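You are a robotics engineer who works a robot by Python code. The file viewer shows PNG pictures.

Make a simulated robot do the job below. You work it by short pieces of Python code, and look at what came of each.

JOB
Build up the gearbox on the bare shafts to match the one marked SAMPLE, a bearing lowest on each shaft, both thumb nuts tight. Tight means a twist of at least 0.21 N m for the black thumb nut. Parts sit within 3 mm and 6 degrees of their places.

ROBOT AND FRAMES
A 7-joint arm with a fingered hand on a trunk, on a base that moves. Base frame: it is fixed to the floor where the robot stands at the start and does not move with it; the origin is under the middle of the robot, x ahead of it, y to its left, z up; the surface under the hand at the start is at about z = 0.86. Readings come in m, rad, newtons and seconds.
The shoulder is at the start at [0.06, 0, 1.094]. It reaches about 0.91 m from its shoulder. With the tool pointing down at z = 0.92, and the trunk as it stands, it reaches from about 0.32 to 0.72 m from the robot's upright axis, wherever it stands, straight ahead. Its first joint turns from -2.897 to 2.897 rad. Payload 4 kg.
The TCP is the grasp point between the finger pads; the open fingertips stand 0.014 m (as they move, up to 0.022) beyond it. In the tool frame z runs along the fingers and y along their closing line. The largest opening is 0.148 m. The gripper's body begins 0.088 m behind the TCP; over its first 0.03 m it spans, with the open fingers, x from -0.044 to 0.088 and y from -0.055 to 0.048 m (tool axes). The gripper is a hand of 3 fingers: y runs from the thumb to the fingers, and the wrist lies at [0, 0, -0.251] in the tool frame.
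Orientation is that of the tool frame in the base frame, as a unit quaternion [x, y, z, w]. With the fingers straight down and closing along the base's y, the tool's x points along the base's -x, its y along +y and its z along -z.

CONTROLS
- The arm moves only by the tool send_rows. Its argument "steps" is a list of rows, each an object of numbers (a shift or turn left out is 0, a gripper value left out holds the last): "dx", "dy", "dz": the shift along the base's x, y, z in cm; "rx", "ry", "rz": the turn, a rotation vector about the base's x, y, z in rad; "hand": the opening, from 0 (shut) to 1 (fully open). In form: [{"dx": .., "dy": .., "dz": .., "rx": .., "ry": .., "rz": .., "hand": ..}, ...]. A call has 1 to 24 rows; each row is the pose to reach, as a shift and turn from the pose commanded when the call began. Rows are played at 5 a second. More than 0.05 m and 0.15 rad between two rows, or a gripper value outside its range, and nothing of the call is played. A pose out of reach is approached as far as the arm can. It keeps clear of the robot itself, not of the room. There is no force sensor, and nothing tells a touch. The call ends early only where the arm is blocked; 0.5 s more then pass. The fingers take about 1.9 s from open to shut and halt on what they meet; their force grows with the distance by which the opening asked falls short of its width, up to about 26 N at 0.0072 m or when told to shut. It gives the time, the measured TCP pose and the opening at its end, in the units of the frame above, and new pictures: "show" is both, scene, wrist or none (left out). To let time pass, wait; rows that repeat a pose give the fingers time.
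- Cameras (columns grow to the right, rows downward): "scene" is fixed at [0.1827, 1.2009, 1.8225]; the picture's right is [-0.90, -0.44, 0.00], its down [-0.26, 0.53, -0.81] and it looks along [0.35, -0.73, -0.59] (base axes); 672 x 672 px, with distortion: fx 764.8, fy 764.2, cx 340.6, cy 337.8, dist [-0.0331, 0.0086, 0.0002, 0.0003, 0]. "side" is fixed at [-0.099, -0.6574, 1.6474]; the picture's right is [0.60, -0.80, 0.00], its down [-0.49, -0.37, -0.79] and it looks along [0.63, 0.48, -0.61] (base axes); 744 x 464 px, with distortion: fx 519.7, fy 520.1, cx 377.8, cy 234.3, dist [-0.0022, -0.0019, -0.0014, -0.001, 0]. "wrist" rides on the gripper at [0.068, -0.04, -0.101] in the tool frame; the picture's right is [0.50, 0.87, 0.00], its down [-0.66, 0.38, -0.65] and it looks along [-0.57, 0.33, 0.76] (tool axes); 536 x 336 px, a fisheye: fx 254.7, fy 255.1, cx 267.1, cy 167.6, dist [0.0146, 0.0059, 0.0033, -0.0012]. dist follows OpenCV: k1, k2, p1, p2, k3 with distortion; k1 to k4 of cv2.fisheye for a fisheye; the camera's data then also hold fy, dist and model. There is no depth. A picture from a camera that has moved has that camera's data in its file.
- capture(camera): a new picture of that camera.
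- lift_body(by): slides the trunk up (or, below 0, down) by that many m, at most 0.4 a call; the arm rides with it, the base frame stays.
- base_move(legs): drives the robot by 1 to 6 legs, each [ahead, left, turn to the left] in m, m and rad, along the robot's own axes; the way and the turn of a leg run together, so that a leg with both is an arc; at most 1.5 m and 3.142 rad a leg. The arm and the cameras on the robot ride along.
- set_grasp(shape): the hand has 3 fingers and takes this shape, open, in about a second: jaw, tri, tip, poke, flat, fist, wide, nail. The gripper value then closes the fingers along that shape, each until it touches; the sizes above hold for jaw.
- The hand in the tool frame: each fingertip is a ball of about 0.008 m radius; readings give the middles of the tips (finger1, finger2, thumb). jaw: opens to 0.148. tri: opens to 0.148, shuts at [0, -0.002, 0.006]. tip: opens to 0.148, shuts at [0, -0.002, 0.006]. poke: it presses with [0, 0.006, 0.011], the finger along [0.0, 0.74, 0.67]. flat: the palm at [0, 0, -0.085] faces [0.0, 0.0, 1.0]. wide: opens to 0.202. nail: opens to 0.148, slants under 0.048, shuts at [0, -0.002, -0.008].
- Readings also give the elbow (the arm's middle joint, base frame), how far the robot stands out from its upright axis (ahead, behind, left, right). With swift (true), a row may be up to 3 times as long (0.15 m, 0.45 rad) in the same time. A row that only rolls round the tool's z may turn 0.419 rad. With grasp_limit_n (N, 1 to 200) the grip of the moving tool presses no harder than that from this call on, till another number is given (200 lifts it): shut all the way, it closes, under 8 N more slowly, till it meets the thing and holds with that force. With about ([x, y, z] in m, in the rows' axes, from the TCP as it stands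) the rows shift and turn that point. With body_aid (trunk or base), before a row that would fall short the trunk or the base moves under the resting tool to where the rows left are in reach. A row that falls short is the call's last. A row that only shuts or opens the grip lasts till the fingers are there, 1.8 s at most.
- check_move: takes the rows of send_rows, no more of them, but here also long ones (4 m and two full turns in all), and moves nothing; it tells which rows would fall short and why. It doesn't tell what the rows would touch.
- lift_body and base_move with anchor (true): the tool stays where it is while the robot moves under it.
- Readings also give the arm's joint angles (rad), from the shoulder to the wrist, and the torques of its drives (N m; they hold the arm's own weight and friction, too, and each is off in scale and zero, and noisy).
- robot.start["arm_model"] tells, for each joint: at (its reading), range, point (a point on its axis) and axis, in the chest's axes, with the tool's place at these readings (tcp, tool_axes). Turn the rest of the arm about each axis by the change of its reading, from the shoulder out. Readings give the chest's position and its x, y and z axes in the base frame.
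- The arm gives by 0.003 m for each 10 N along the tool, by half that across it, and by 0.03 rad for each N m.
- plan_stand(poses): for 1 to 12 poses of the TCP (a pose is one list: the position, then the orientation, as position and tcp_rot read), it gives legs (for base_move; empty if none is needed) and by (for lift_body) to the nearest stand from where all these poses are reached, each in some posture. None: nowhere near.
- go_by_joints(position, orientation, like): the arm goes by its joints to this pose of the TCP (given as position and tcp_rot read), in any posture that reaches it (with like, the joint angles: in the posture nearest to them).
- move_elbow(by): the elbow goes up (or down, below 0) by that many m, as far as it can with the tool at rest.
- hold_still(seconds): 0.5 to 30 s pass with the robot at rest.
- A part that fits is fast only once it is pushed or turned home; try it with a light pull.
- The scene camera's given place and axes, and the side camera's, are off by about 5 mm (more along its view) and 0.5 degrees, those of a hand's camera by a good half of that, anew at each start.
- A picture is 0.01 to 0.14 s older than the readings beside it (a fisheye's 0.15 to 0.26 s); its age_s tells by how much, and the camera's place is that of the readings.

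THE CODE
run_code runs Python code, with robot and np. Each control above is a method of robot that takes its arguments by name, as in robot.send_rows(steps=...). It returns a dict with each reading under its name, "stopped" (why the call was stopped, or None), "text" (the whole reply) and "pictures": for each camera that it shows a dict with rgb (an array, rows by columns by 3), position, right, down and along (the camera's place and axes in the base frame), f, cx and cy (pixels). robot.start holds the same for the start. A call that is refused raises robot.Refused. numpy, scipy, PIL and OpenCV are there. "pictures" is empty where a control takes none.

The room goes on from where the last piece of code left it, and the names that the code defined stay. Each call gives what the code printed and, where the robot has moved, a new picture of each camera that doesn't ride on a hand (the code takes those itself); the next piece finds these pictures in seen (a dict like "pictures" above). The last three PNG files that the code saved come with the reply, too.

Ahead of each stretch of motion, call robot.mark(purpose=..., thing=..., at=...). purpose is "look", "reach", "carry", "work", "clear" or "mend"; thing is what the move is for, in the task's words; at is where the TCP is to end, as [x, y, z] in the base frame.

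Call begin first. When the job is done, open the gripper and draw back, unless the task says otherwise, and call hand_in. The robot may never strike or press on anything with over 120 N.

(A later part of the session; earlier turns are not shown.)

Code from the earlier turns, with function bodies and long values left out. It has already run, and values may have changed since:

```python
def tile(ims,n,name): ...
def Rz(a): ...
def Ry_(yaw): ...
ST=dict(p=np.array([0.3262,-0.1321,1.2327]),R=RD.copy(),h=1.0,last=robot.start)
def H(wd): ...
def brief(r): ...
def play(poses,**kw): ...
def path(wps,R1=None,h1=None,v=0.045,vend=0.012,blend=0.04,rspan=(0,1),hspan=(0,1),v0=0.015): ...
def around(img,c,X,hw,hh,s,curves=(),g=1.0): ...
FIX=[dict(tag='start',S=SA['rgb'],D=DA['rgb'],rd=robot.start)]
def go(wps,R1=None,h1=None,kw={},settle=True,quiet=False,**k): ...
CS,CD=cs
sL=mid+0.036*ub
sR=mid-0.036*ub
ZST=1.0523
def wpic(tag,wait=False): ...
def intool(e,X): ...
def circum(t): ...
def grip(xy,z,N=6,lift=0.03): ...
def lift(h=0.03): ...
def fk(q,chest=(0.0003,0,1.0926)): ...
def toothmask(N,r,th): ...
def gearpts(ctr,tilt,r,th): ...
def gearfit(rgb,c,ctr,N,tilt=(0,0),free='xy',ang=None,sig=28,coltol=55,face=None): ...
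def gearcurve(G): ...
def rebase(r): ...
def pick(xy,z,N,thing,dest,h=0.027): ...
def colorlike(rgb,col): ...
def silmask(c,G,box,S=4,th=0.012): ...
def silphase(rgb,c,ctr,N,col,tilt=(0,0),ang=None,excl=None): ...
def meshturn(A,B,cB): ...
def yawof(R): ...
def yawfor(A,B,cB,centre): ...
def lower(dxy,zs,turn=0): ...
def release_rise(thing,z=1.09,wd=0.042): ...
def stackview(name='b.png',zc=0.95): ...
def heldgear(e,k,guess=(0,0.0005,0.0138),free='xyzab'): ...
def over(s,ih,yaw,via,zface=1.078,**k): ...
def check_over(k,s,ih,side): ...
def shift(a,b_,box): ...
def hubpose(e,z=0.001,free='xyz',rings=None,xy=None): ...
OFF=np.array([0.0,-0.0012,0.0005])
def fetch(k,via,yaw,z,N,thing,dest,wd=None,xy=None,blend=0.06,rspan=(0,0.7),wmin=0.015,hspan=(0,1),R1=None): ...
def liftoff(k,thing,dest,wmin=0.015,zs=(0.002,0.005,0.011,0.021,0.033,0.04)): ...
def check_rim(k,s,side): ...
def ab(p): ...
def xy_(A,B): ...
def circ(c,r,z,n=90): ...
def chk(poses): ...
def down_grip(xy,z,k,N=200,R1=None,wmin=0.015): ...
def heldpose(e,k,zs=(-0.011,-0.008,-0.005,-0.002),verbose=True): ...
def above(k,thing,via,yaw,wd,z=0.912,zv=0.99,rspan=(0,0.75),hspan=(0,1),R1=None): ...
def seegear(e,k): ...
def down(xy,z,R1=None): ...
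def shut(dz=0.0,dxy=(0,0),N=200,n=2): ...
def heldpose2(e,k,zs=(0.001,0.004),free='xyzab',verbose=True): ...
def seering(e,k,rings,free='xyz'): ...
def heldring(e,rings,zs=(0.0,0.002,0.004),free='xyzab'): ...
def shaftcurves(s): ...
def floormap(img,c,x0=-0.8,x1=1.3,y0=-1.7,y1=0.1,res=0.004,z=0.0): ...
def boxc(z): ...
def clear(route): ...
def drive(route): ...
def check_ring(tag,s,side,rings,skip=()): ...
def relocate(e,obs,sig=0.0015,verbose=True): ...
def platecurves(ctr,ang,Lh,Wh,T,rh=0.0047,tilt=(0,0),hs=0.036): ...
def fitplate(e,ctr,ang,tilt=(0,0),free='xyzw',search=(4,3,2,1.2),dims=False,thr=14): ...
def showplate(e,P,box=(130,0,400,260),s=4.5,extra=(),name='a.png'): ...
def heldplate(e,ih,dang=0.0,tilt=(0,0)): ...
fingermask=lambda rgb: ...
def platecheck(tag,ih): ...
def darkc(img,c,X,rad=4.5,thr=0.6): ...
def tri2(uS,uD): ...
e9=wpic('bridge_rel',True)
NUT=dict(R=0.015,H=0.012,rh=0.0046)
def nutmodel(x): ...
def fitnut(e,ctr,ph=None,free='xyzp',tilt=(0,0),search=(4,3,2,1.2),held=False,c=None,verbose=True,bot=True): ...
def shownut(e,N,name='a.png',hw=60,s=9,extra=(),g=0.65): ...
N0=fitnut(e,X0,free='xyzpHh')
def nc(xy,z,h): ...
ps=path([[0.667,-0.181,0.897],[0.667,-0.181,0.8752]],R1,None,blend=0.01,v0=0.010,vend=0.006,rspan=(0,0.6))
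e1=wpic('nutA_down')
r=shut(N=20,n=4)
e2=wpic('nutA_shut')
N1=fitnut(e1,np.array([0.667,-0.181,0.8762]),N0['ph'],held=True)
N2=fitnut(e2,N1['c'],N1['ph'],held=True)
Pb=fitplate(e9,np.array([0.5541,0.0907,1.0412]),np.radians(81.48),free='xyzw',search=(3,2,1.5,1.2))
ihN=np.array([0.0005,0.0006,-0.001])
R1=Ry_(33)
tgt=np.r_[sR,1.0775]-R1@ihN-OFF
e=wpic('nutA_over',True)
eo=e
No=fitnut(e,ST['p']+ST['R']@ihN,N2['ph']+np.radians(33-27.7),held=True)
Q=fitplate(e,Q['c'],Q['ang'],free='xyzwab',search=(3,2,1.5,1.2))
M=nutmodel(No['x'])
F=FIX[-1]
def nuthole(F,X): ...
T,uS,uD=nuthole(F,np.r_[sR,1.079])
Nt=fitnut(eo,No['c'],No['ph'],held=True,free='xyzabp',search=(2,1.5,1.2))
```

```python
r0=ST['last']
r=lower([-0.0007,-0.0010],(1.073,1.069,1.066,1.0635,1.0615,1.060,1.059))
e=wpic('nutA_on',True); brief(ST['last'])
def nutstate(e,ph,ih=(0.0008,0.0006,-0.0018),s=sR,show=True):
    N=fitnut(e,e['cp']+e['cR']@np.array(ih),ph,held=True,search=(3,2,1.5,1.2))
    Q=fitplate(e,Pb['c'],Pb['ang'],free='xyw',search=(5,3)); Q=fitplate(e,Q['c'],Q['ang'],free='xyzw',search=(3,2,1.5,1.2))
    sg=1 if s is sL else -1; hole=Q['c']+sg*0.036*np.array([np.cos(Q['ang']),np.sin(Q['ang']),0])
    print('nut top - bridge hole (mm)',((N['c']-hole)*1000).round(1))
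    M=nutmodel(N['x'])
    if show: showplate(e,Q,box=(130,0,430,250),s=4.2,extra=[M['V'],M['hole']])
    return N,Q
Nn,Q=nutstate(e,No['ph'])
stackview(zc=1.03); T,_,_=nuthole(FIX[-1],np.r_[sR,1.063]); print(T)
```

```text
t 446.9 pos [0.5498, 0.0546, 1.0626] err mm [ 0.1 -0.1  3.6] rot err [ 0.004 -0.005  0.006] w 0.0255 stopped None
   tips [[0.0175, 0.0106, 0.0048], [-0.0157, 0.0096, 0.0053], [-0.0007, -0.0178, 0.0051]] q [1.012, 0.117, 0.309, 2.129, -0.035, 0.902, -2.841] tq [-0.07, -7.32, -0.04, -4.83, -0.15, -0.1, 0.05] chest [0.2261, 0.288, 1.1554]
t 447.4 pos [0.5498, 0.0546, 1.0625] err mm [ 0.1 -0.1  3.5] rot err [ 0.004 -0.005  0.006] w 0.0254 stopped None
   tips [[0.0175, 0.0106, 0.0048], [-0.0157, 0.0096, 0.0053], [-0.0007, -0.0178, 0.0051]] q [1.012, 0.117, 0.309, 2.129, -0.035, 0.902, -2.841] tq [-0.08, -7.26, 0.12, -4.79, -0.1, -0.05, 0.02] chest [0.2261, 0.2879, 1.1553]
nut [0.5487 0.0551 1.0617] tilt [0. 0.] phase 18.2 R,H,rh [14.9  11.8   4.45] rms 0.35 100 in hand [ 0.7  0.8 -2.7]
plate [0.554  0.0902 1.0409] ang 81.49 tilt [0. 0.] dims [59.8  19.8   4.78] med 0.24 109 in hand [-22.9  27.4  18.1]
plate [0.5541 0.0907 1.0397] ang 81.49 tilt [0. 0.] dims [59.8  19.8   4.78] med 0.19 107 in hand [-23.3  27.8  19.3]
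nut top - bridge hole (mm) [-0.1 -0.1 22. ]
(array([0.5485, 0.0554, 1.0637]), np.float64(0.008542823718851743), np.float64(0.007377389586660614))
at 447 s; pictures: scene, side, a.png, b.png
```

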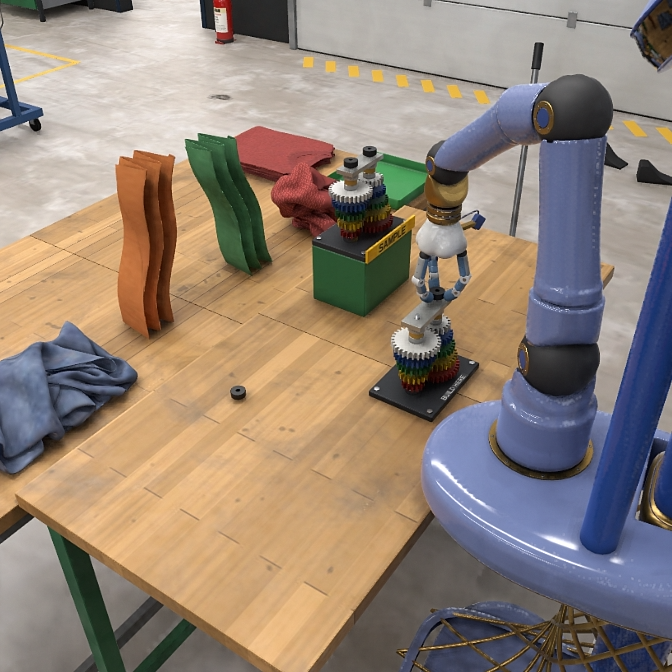

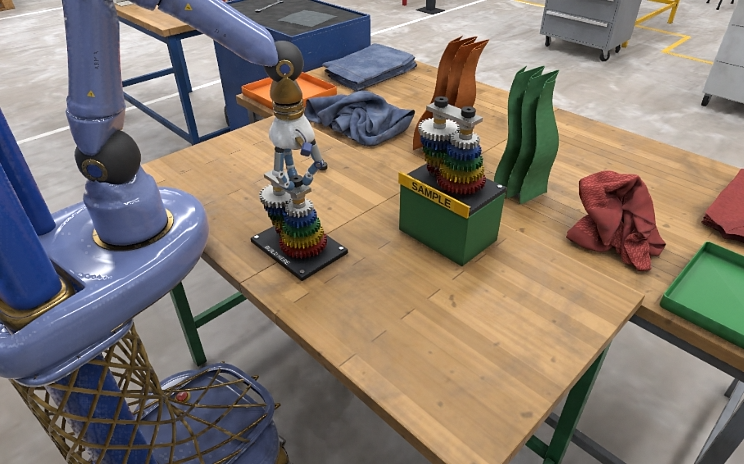

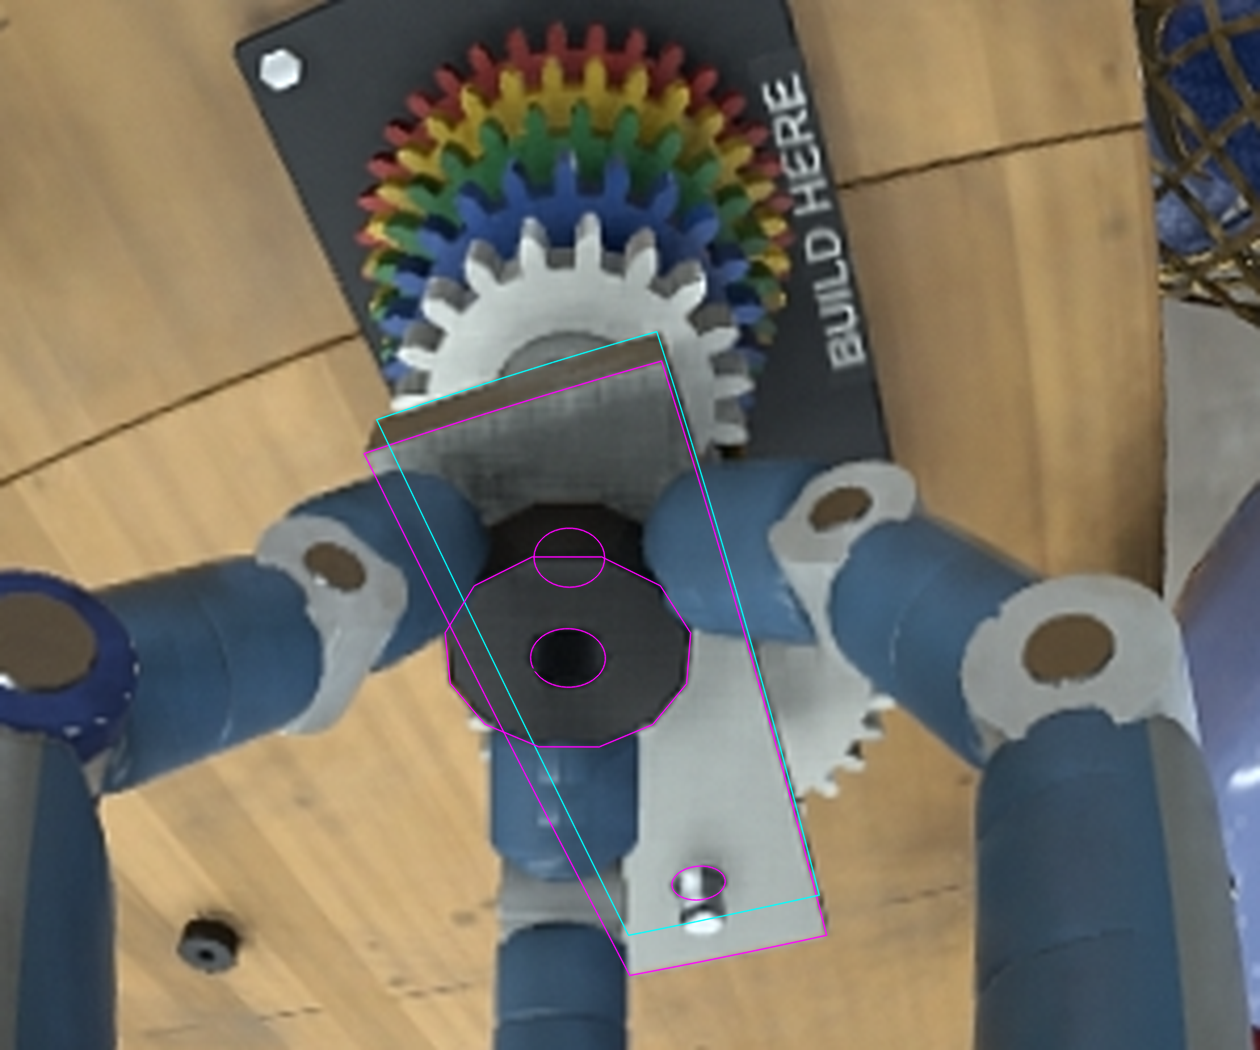

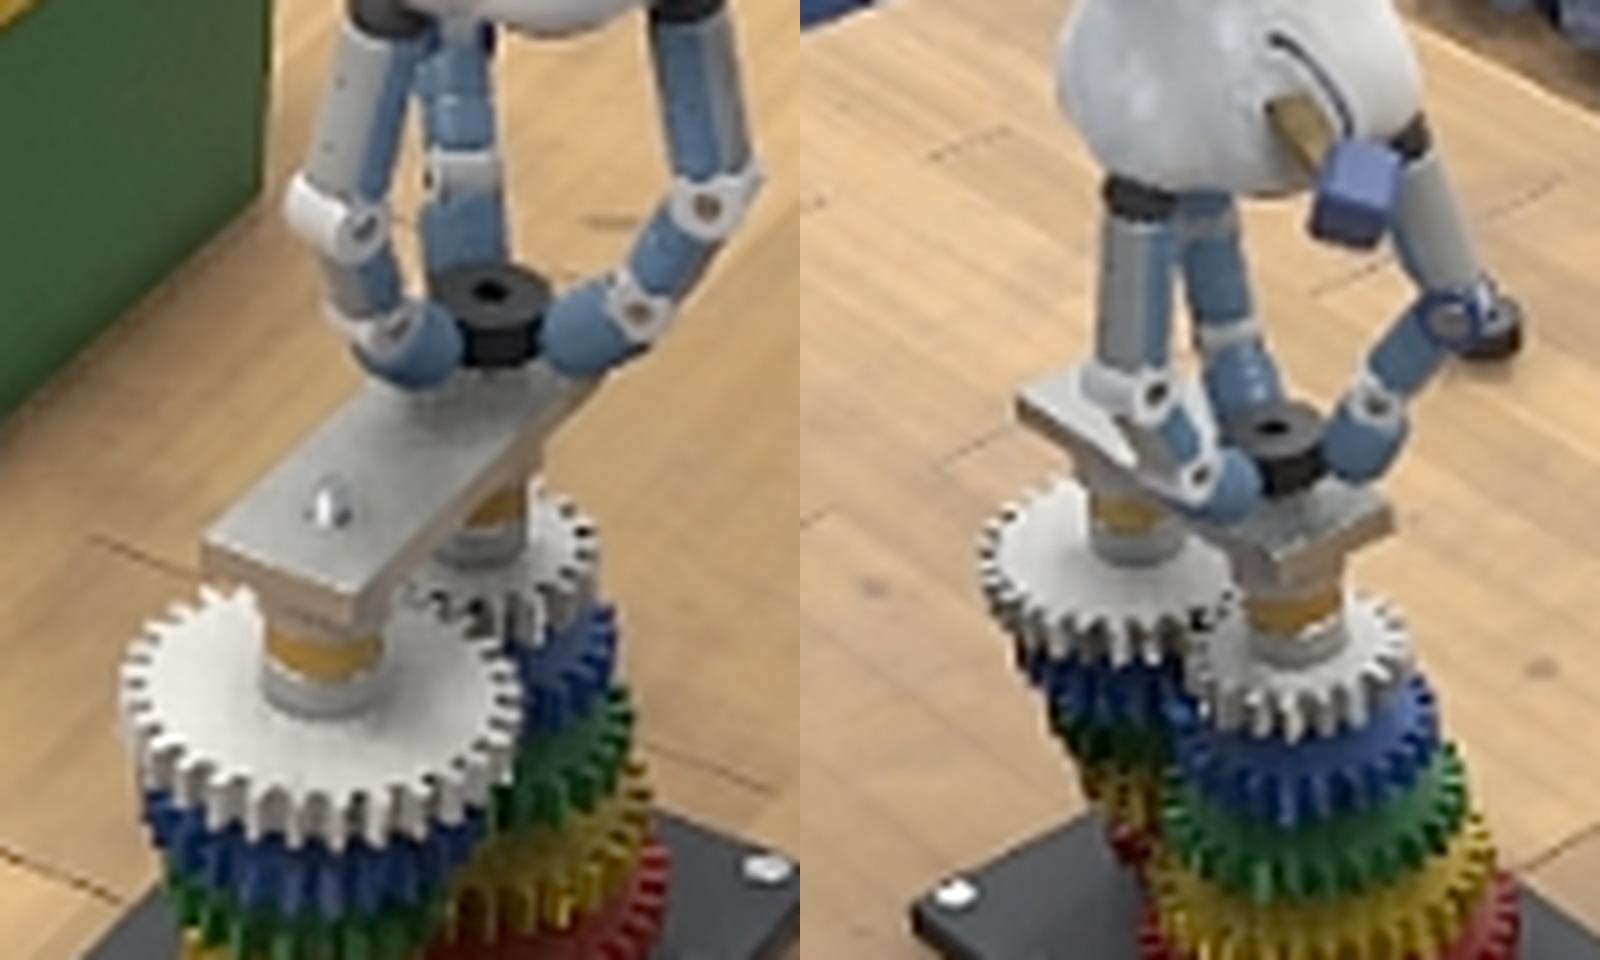

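```python
def steps_(ang,vmax,v0=0.1):
    n=1
    while True:
        st=np.array([min(vmax,v0*(1+i),v0*1.3*(n-i)) for i in range(n)])
        if st.sum()>=abs(ang)-1e-9: break
        n+=1
    return np.cumsum(st)*ang/st.sum()
def turn(ang,ct=(0,0,0),dz=0.0,vmax=0.4,v0=0.14,dxy=(0,0),pre=(),post=(),check=False,**kw):
    """turn about the vertical through the tool point ct; ang<0 is clockwise from above"""
    ct=np.array(ct,float); p0=ST['p'].copy(); R0=ST['R'].copy(); rows=[]; p=p0; R=R0
    for h in pre: rows.append({} if h is None else dict(hand=float(h)))
    for a in steps_(ang,vmax,v0):
        R=Rz(a)@R0; p=p0+R0@ct-R@ct+np.r_[dxy,dz]*a/ang; d=(p-p0)*100
        rows.append(dict(dx=float(d[0]),dy=float(d[1]),dz=float(d[2]),rz=float(a)))
    last=dict(rows[-1])
    for h in post: rows.append(dict(last) if h is None else dict(last,hand=float(h)))
    if check: print(len(rows),robot.check_move(steps=rows)['text']); return
    if (np.linalg.norm(ct[:2])>0 or dz!=0 or np.linalg.norm(dxy)>0) and vmax>0.15: kw['swift']=True
    r=robot.send_rows(steps=rows,**kw); ST['p']=p; ST['R']=R; ST['last']=r
    hs=[h for h in list(pre)+list(post) if h is not None]
    if hs: ST['h']=hs[-1]
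    if r['stopped']: print('STOPPED',r['text']); raise RuntimeError('stopped')
    brief(r); return r
ctA=(0.0007,0.0007,0)
turn(-5.6,ctA,-0.001,vmax=0.28,v0=0.09,check=True)
robot.mark(purpose='work',thing='black thumb nut',at=[float(sR[0]),float(sR[1]),1.055])
r=turn(-5.6,ctA,-0.001,vmax=0.28,v0=0.09)
e=wpic('nutA_t1',True); brief(ST['last'])
Nn,Q=nutstate(e,No['ph']-5.6)
stackview(zc=1.03); T,_,_=nuthole(FIX[-1],np.r_[sR,1.062]); print(T)
```

```text
22 every row is in reach
fingertips at the last pose, as now bent (base frame): [[0.535, 0.042, 1.055], [0.545, 0.075, 1.055], [0.567, 0.051, 1.055]]
t 452.1 pos [0.5507, 0.0576, 1.0608] err mm [1.1 2.2 2.8] rot err [ 0.007 -0.002  0.015] w 0.0253 stopped None
   tips [[0.0175, 0.0106, 0.0048], [-0.0157, 0.0096, 0.0053], [0.0, -0.0192, 0.0051]] q [0.532, 0.115, -0.199, 2.129, 0.037, 0.902, 2.684] tq [-0.34, -8.19, -0.37, -5.02, -0.13, -0.16, 0.07] chest [0.2262, 0.2879, 1.1553]
t 452.6 pos [0.5507, 0.0576, 1.0608] err mm [1.1 2.2 2.8] rot err [ 0.006 -0.001  0.013] w 0.0253 stopped None
   tips [[0.0175, 0.0106, 0.0048], [-0.0157, 0.0096, 0.0053], [0.0, -0.0192, 0.0051]] q [0.532, 0.115, -0.199, 2.129, 0.035, 0.902, 2.684] tq [-0.29, -7.74, -0.09, -5.33, -0.04, -0.07, 0.05] chest [0.2262, 0.2879, 1.1553]
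nut [0.5488 0.055  1.0603] tilt [0. 0.] phase 27.3 R,H,rh [14.9  11.8   4.45] rms 0.37 92 in hand [ 0.6  0.7 -2.3]
plate [0.5542 0.0901 1.0409] ang 80.74 tilt [0. 0.] dims [59.8  19.8   4.78] med 0.32 90 in hand [-34.4   6.2  17.1]
plate [0.5543 0.0906 1.0399] ang 80.73 tilt [0. 0.] dims [59.8  19.8   4.78] med 0.2 85 in hand [-34.9   6.3  18.1]
nut top - bridge hole (mm) [ 0.3 -0.1 20.4]
(array([0.5395, 0.0519, 1.0625]), np.float64(0.10186179468529795), np.float64(0.08849224596418163))
at 453 s; pictures: scene, side, a.png, b.png
```

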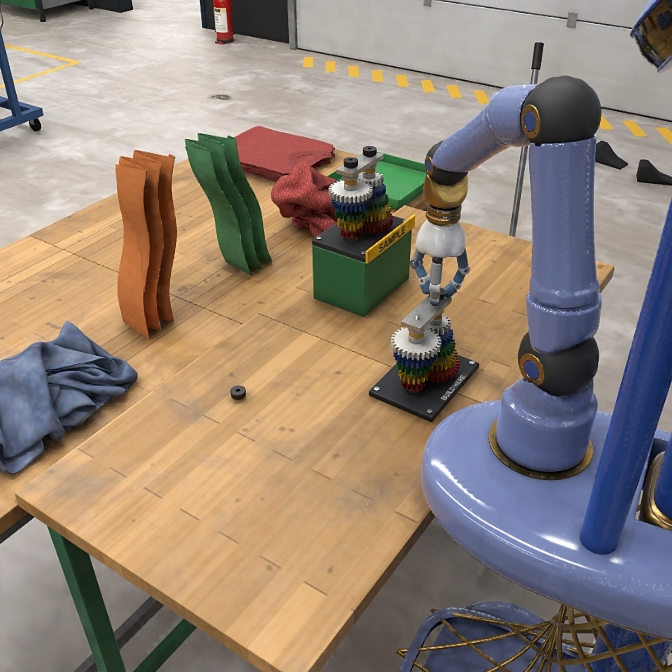

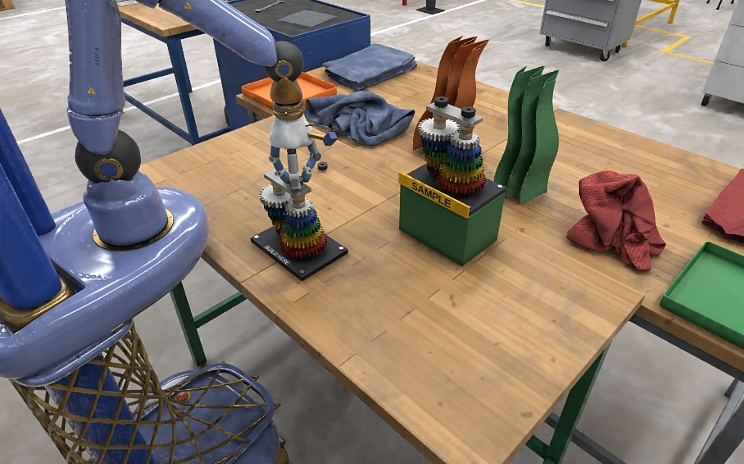

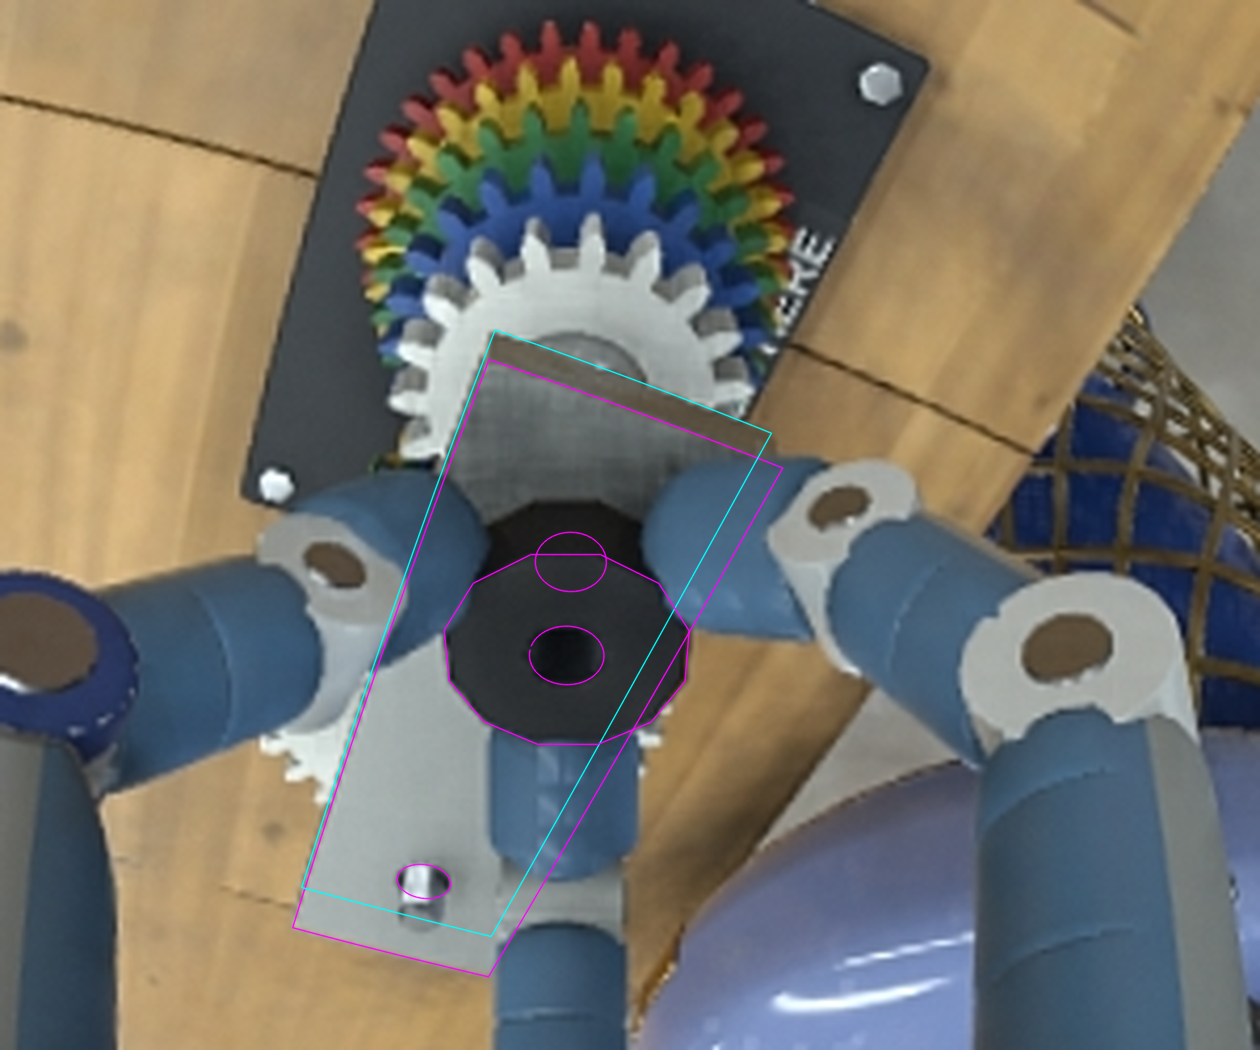

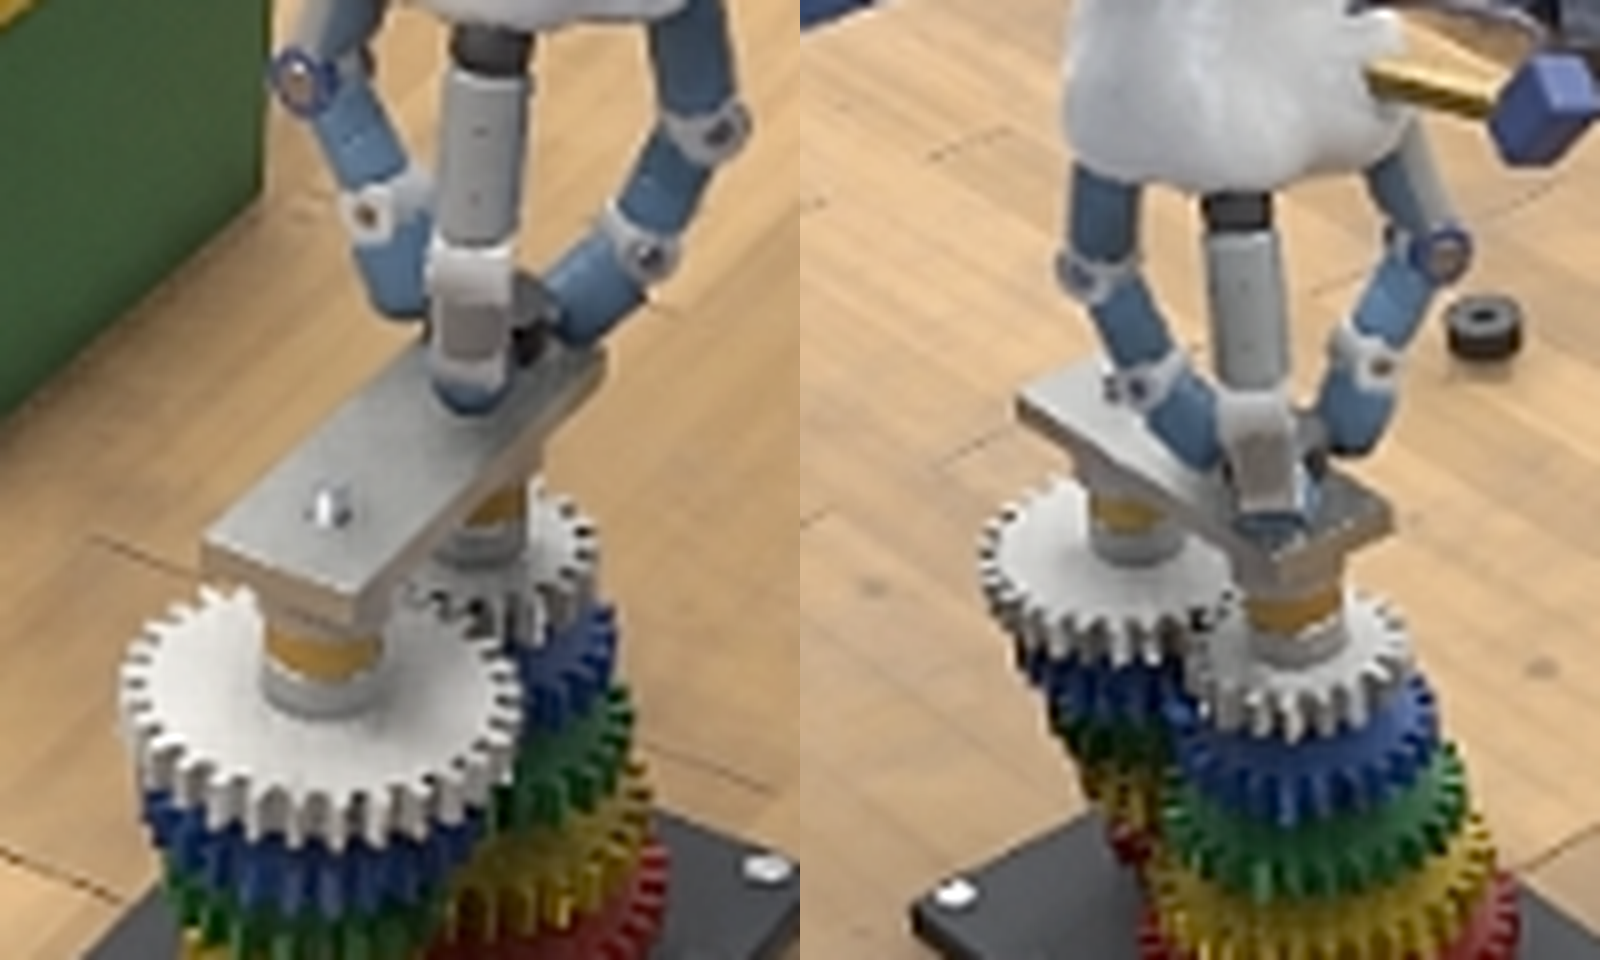

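```python
def regrip(ang,xy,z,N=20,wd=0.040,check=False):
    p=ST['p']; return turn(ang,(0,0,0),z-p[2],vmax=0.41,v0=0.2,dxy=np.array(xy)-p[:2],pre=(H(wd),None),post=(0.0,None,None),check=check,**({} if check else dict(grasp_limit_n=N)))
S330=np.radians(330); axR=np.array([0.5487,0.0552])
regrip(S330,axR,1.0598,check=True)
print(robot.check_move(steps=[dict(rz=a) for a in np.linspace(0.4,6.0,15)])['text'])
```

```text
20 every row is in reach
fingertips at the last pose, as now bent (base frame): [[0.529, 0.051, 1.056], [0.554, 0.074, 1.057], [0.562, 0.042, 1.056]]
every row is in reach
fingertips at the last pose, as now bent (base frame): [[0.531, 0.047, 1.055], [0.55, 0.075, 1.055], [0.566, 0.046, 1.055]]
at 453 s; pictures: scene, side
```

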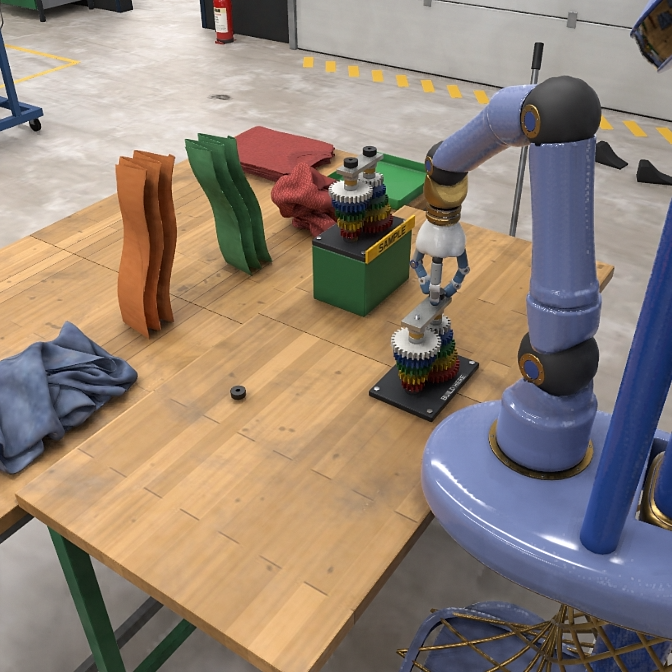

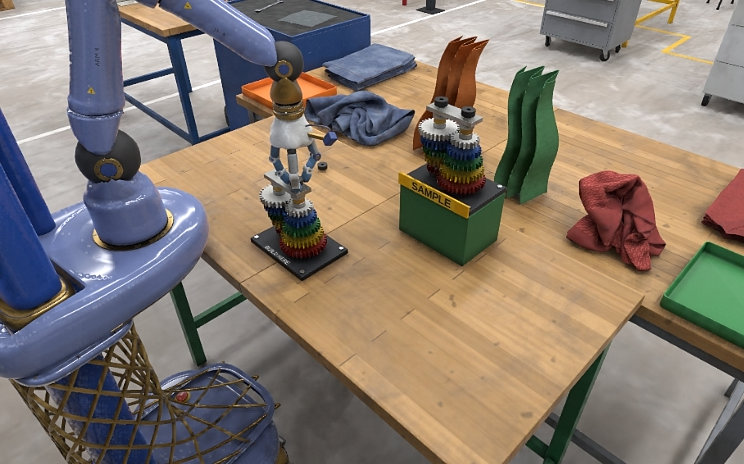

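```python
r=regrip(S330,axR,1.0598); print(circum(r['fingertips']))
eg=wpic('nutA_g2')
if not 0.02<r['gripper_width']<0.031: raise RuntimeError('grip?')
r=turn(-S330,(0,0,0),-0.0018,vmax=0.36,v0=0.13)
e=wpic('nutA_t2',True); brief(ST['last'])
ph=np.radians(yawof(ST['R'])+15)
Ng,Q=nutstate(eg,np.radians(yawof(eg['cR'])+15),ih=(0,0,-0.001),show=False)
Nn,Q=nutstate(e,ph,ih=(0,0,-0.001))
stackview(zc=1.03)
```

```text
t 458.2 pos [0.5487, 0.0548, 1.0613] err mm [ 0.  -0.4  1.5] rot err [0.007 0.005 0.007] w 0.0251 stopped None
   tips [[0.0172, 0.0106, 0.0052], [-0.0164, 0.0097, 0.0061], [0.0, -0.0192, 0.0051]] q [0.958, 0.119, 0.253, 2.128, -0.035, 0.908, -3.002] tq [-0.17, -8.69, -0.14, -6.17, -0.16, -0.14, 0.07] chest [0.2263, 0.2878, 1.1557]
(array([0.0007, 0.0003]), np.float64(0.01949162391511054))
t 462.3 pos [0.5502, 0.0564, 1.0605] err mm [1.5 1.2 2.5] rot err [0.009 0.001 0.008] w 0.0255 stopped None
   tips [[0.0172, 0.0106, 0.0052], [-0.0165, 0.0103, 0.0051], [0.0, -0.0192, 0.0051]] q [0.593, 0.12, -0.136, 2.128, 0.026, 0.904, 2.7] tq [-0.15, -8.95, -0.35, -6.07, -0.24, 0.01, 0.08] chest [0.2264, 0.2878, 1.1556]
t 462.8 pos [0.5502, 0.0564, 1.0605] err mm [1.5 1.2 2.5] rot err [0.009 0.004 0.011] w 0.0255 stopped None
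   tips [[0.0172, 0.0106, 0.0052], [-0.0165, 0.0103, 0.0051], [0.0, -0.0192, 0.0051]] q [0.593, 0.12, -0.136, 2.128, 0.026, 0.904, 2.698] tq [0.18, -8.36, -0.34, -5.76, -0.15, 0.01, 0.0] chest [0.2263, 0.2879, 1.1556]
nut [0.5486 0.0552 1.062 ] tilt [0. 0.] phase 29.2 R,H,rh [14.9  11.8   4.45] rms 0.34 101 in hand [ 0.   0.1 -2.2]
plate [0.5546 0.0909 1.0409] ang 81.52 tilt [0. 0.] dims [59.8  19.8   4.78] med 0.25 89 in hand [-28.3  22.6  18.9]
plate [0.5545 0.0908 1.0411] ang 81.52 tilt [0. 0.] dims [59.8  19.8   4.78] med 0.21 85 in hand [-28.2  22.5  18.7]
nut top - bridge hole (mm) [-0.6  0.  20.9]
nut [0.5482 0.0552 1.0602] tilt [0. 0.] phase 27.2 R,H,rh [14.9  11.8   4.45] rms 0.32 98 in hand [ 0.1  0.5 -2.2]
plate [0.5536 0.0908 1.0409] ang 81.06 tilt [0. 0.] dims [59.8  19.8   4.78] med 0.22 95 in hand [-35.4   6.2  17.1]
plate [0.5536 0.091  1.0406] ang 81.07 tilt [0. 0.] dims [59.8  19.8   4.78] med 0.19 88 in hand [-35.6   6.3  17.4]
nut top - bridge hole (mm) [ 0.2 -0.2 19.7]
at 463 s; pictures: scene, side, a.png, b.png
```

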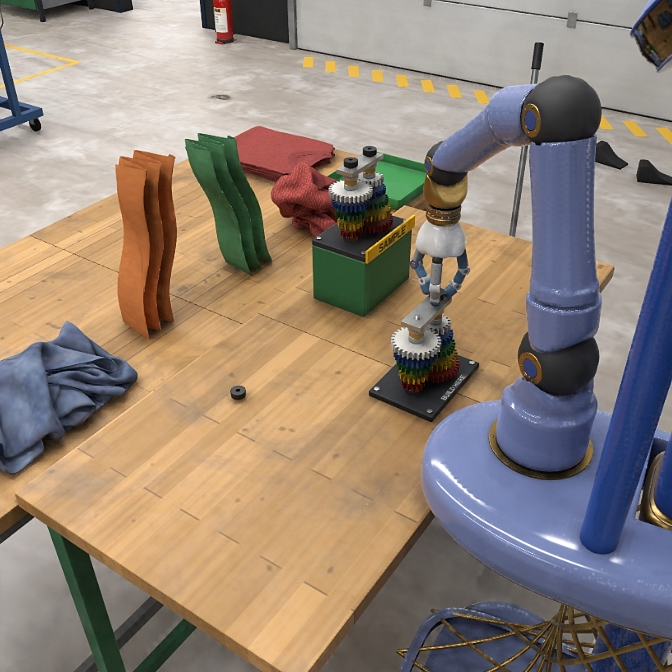

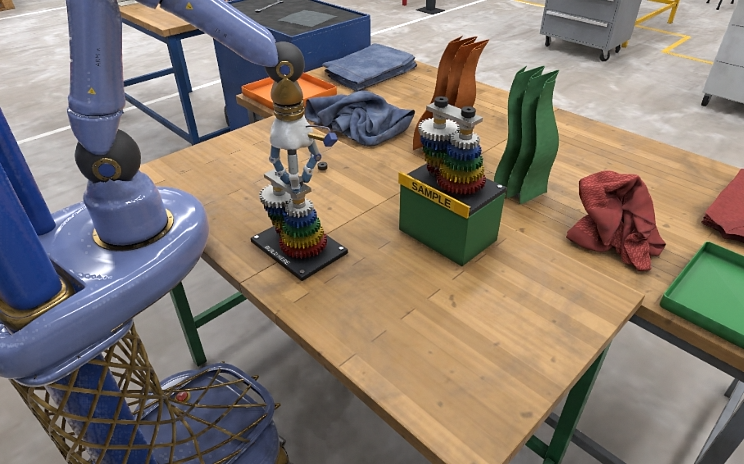

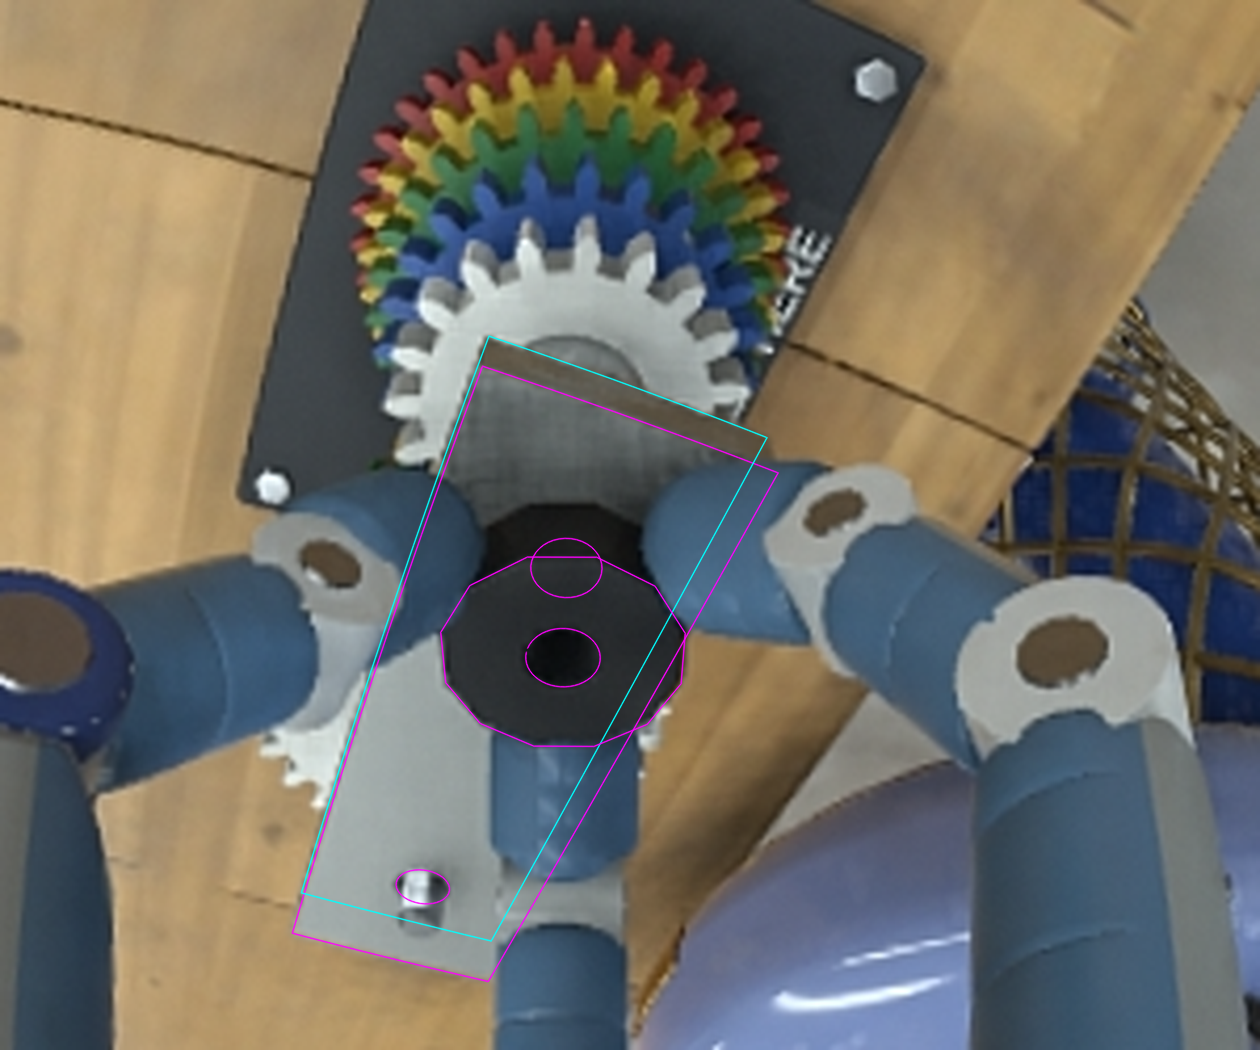

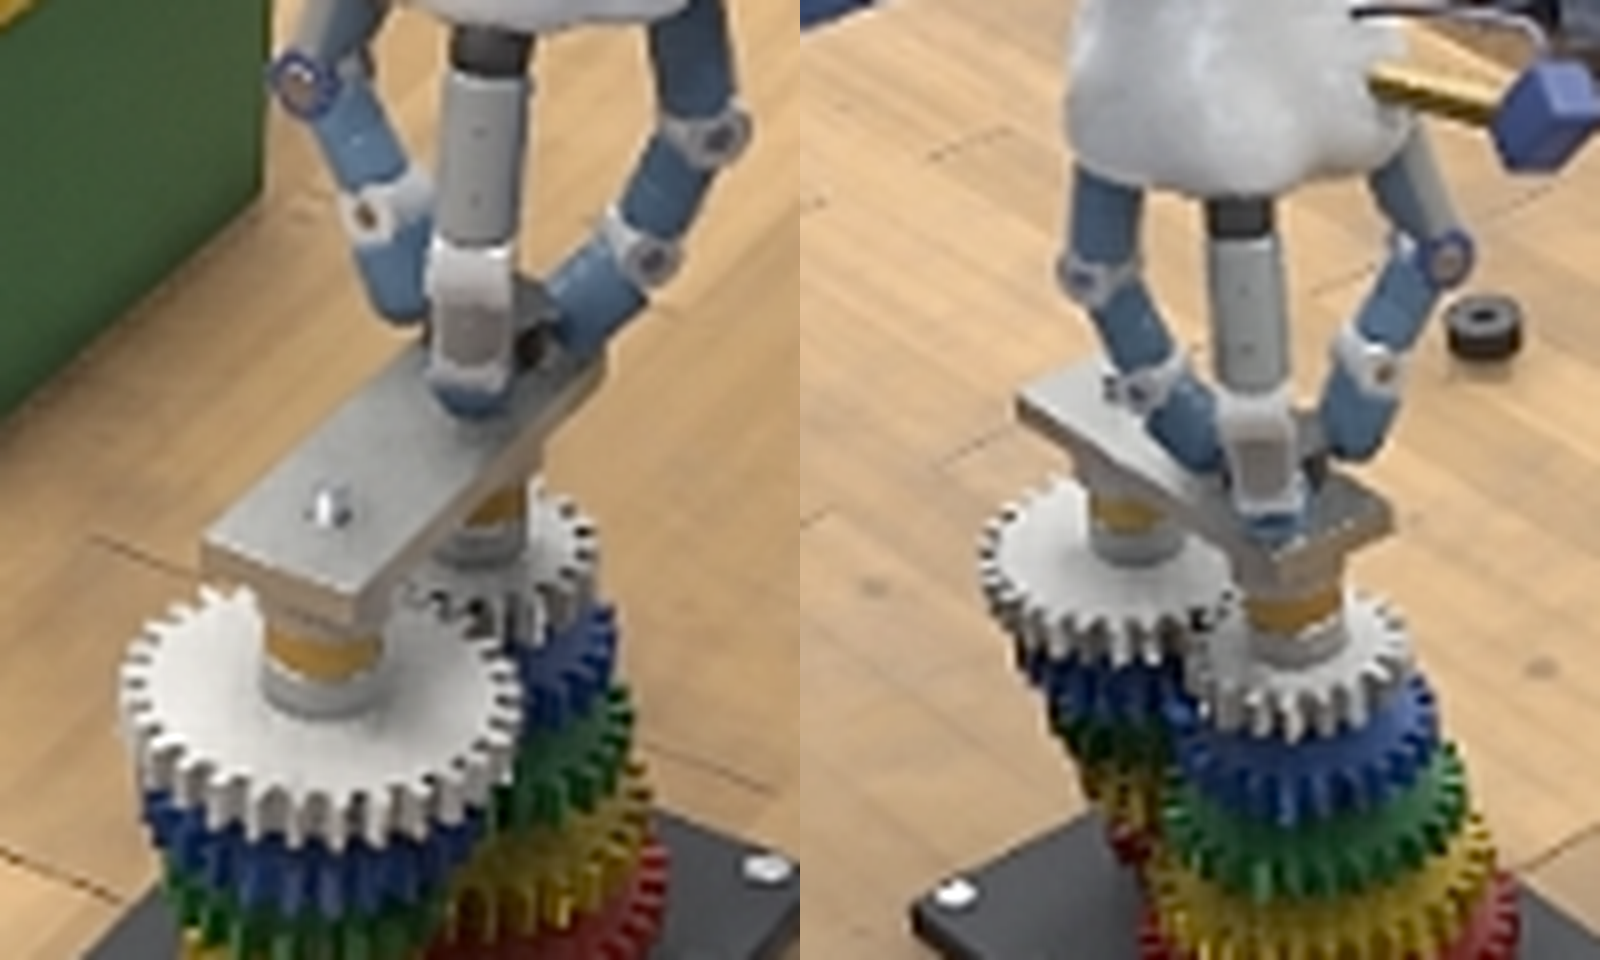

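```python
def stroke(tag,back,fwd,xy,z,N=20,s=sR,show=False):
    r=regrip(np.radians(back),xy,z,N=N)
    if not 0.02<r['gripper_width']<0.031: raise RuntimeError('grip?')
    eg=wpic(tag+'g')
    r=turn(-np.radians(fwd),(0,0,0),-0.00125*fwd/360,vmax=0.40,v0=0.16)
    e=wpic(tag)
    print('  -- at grip'); nutstate(eg,np.radians(yawof(eg['cR'])+15),ih=(0,0,-0.002),show=False,s=s)
    print('  -- at end'); nutstate(e,np.radians(yawof(e['cR'])+15),ih=(0,0,-0.002),show=show,s=s)
    print('TORQUE7',r['joint torques'][6]); return r
r=stroke('nutA_t3',300,310,axR,1.0594)
if abs(r['joint torques'][6])<0.18: r=stroke('nutA_t4',330,330,axR,1.0585,show=True)
stackview(zc=1.03)
```

```text
t 468.1 pos [0.5498, 0.0556, 1.0607] err mm [1.1 0.4 1.3] rot err [ 0.006 -0.001  0.01 ] w 0.0252 stopped None
   tips [[0.0172, 0.0106, 0.0052], [-0.0161, 0.0101, 0.0046], [0.0, -0.0192, 0.0051]] q [0.869, 0.115, 0.157, 2.129, -0.017, 0.902, -2.499] tq [-0.3, -9.33, 0.39, -6.24, -0.01, 0.1, 0.06] chest [0.2264, 0.2877, 1.1555]
t 471.5 pos [0.5488, 0.0564, 1.0607] err mm [0.1 1.2 2.4] rot err [0.006 0.001 0.009] w 0.0252 stopped None
   tips [[0.0172, 0.0106, 0.0052], [-0.0168, 0.0103, 0.0049], [0.0, -0.0192, 0.0051]] q [0.543, 0.117, -0.188, 2.133, 0.033, 0.899, 2.866] tq [-0.26, -9.53, -0.62, -7.16, -0.29, -0.26, 0.03] chest [0.2264, 0.2878, 1.1553]
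  -- at grip
nut [0.5481 0.0551 1.0607] tilt [0. 0.] phase 28.5 R,H,rh [14.9  11.8   4.45] rms 0.39 105 in hand [ 0.6 -0.  -1.3]
plate [0.5538 0.0911 1.0409] ang 81.5 tilt [0. 0.] dims [59.8  19.8   4.78] med 0.13 106 in hand [-12.5  34.   18.5]
plate [0.5538 0.0911 1.0409] ang 81.49 tilt [0. 0.] dims [59.8  19.8   4.78] med 0.11 99 in hand [-12.5  34.   18.5]
nut top - bridge hole (mm) [-0.4 -0.4 19.8]
  -- at end
nut [0.5484 0.0551 1.0592] tilt [0. 0.] phase 19.2 R,H,rh [14.9  11.8   4.45] rms 0.37 92 in hand [ 0.2  0.2 -0.9]
plate [0.553  0.091  1.0409] ang 80.01 tilt [0. 0.] dims [59.8  19.8   4.78] med 0.51 55 in hand [-33.6  12.9  17.4]
plate [0.553  0.0907 1.0413] ang 79.96 tilt [0. 0.] dims [59.8  19.8   4.78] med 0.35 41 in hand [-33.4  12.8  17.1]
nut top - bridge hole (mm) [ 1.7 -0.1 18. ]
TORQUE7 0.03
t 476.8 pos [0.5484, 0.0567, 1.0602] err mm [-0.3  1.5  1.7] rot err [0.011 0.005 0.007] w 0.0251 stopped None
   tips [[0.0172, 0.0106, 0.0052], [-0.0159, 0.0085, 0.0061], [-0.0005, -0.0191, 0.0049]] q [0.962, 0.12, 0.255, 2.131, -0.03, 0.901, -2.833] tq [-0.19, -9.1, 0.11, -6.61, -0.13, -0.18, 0.11] chest [0.2264, 0.2878, 1.1557]
t 480.4 pos [0.5495, 0.056, 1.0583] err mm [0.8 0.8 0.9] rot err [0.006 0.001 0.009] w 0.0255 stopped None
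   tips [[0.0172, 0.0106, 0.0052], [-0.0172, 0.0094, 0.0055], [-0.0005, -0.0191, 0.0049]] q [0.564, 0.12, -0.169, 2.133, 0.03, 0.897, 2.869] tq [0.14, -9.96, -1.04, -7.98, -0.29, -0.71, 0.05] chest [0.2262, 0.2881, 1.1552]
  -- at grip
nut [0.5486 0.0544 1.0601] tilt [0. 0.] phase 19.4 R,H,rh [14.9  11.8   4.45] rms 0.36 110 in hand [ 0.5 -0.7 -1.6]
plate [0.5544 0.0903 1.0409] ang 81.43 tilt [0. 0.] dims [59.8  19.8   4.78] med 0.19 110 in hand [-23.5  26.7  17.6]
plate [0.5544 0.0903 1.0409] ang 81.41 tilt [0. 0.] dims [59.8  19.8   4.78] med 0.2 106 in hand [-23.5  26.7  17.6]
nut top - bridge hole (mm) [-0.4 -0.4 19.2]
  -- at end
nut [0.5489 0.0549 1.0593] tilt [0. 0.] phase 18.1 R,H,rh [14.9  11.8   4.45] rms 0.35 99 in hand [ 0.2 -0.3 -2. ]
plate [0.5536 0.0916 1.0409] ang 80.06 tilt [0. 0.] dims [59.8  19.8   4.78] med 0.6 57 in hand [-34.5  12.6  16.4]
plate [0.5538 0.0911 1.0418] ang 79.9 tilt [0. 0.] dims [59.8  19.8   4.78] med 0.33 47 in hand [-34.1  12.3  15.6]
nut top - bridge hole (mm) [ 1.5 -0.8 17.6]
TORQUE7 0.05
at 480 s; pictures: scene, side, a.png, b.png
```

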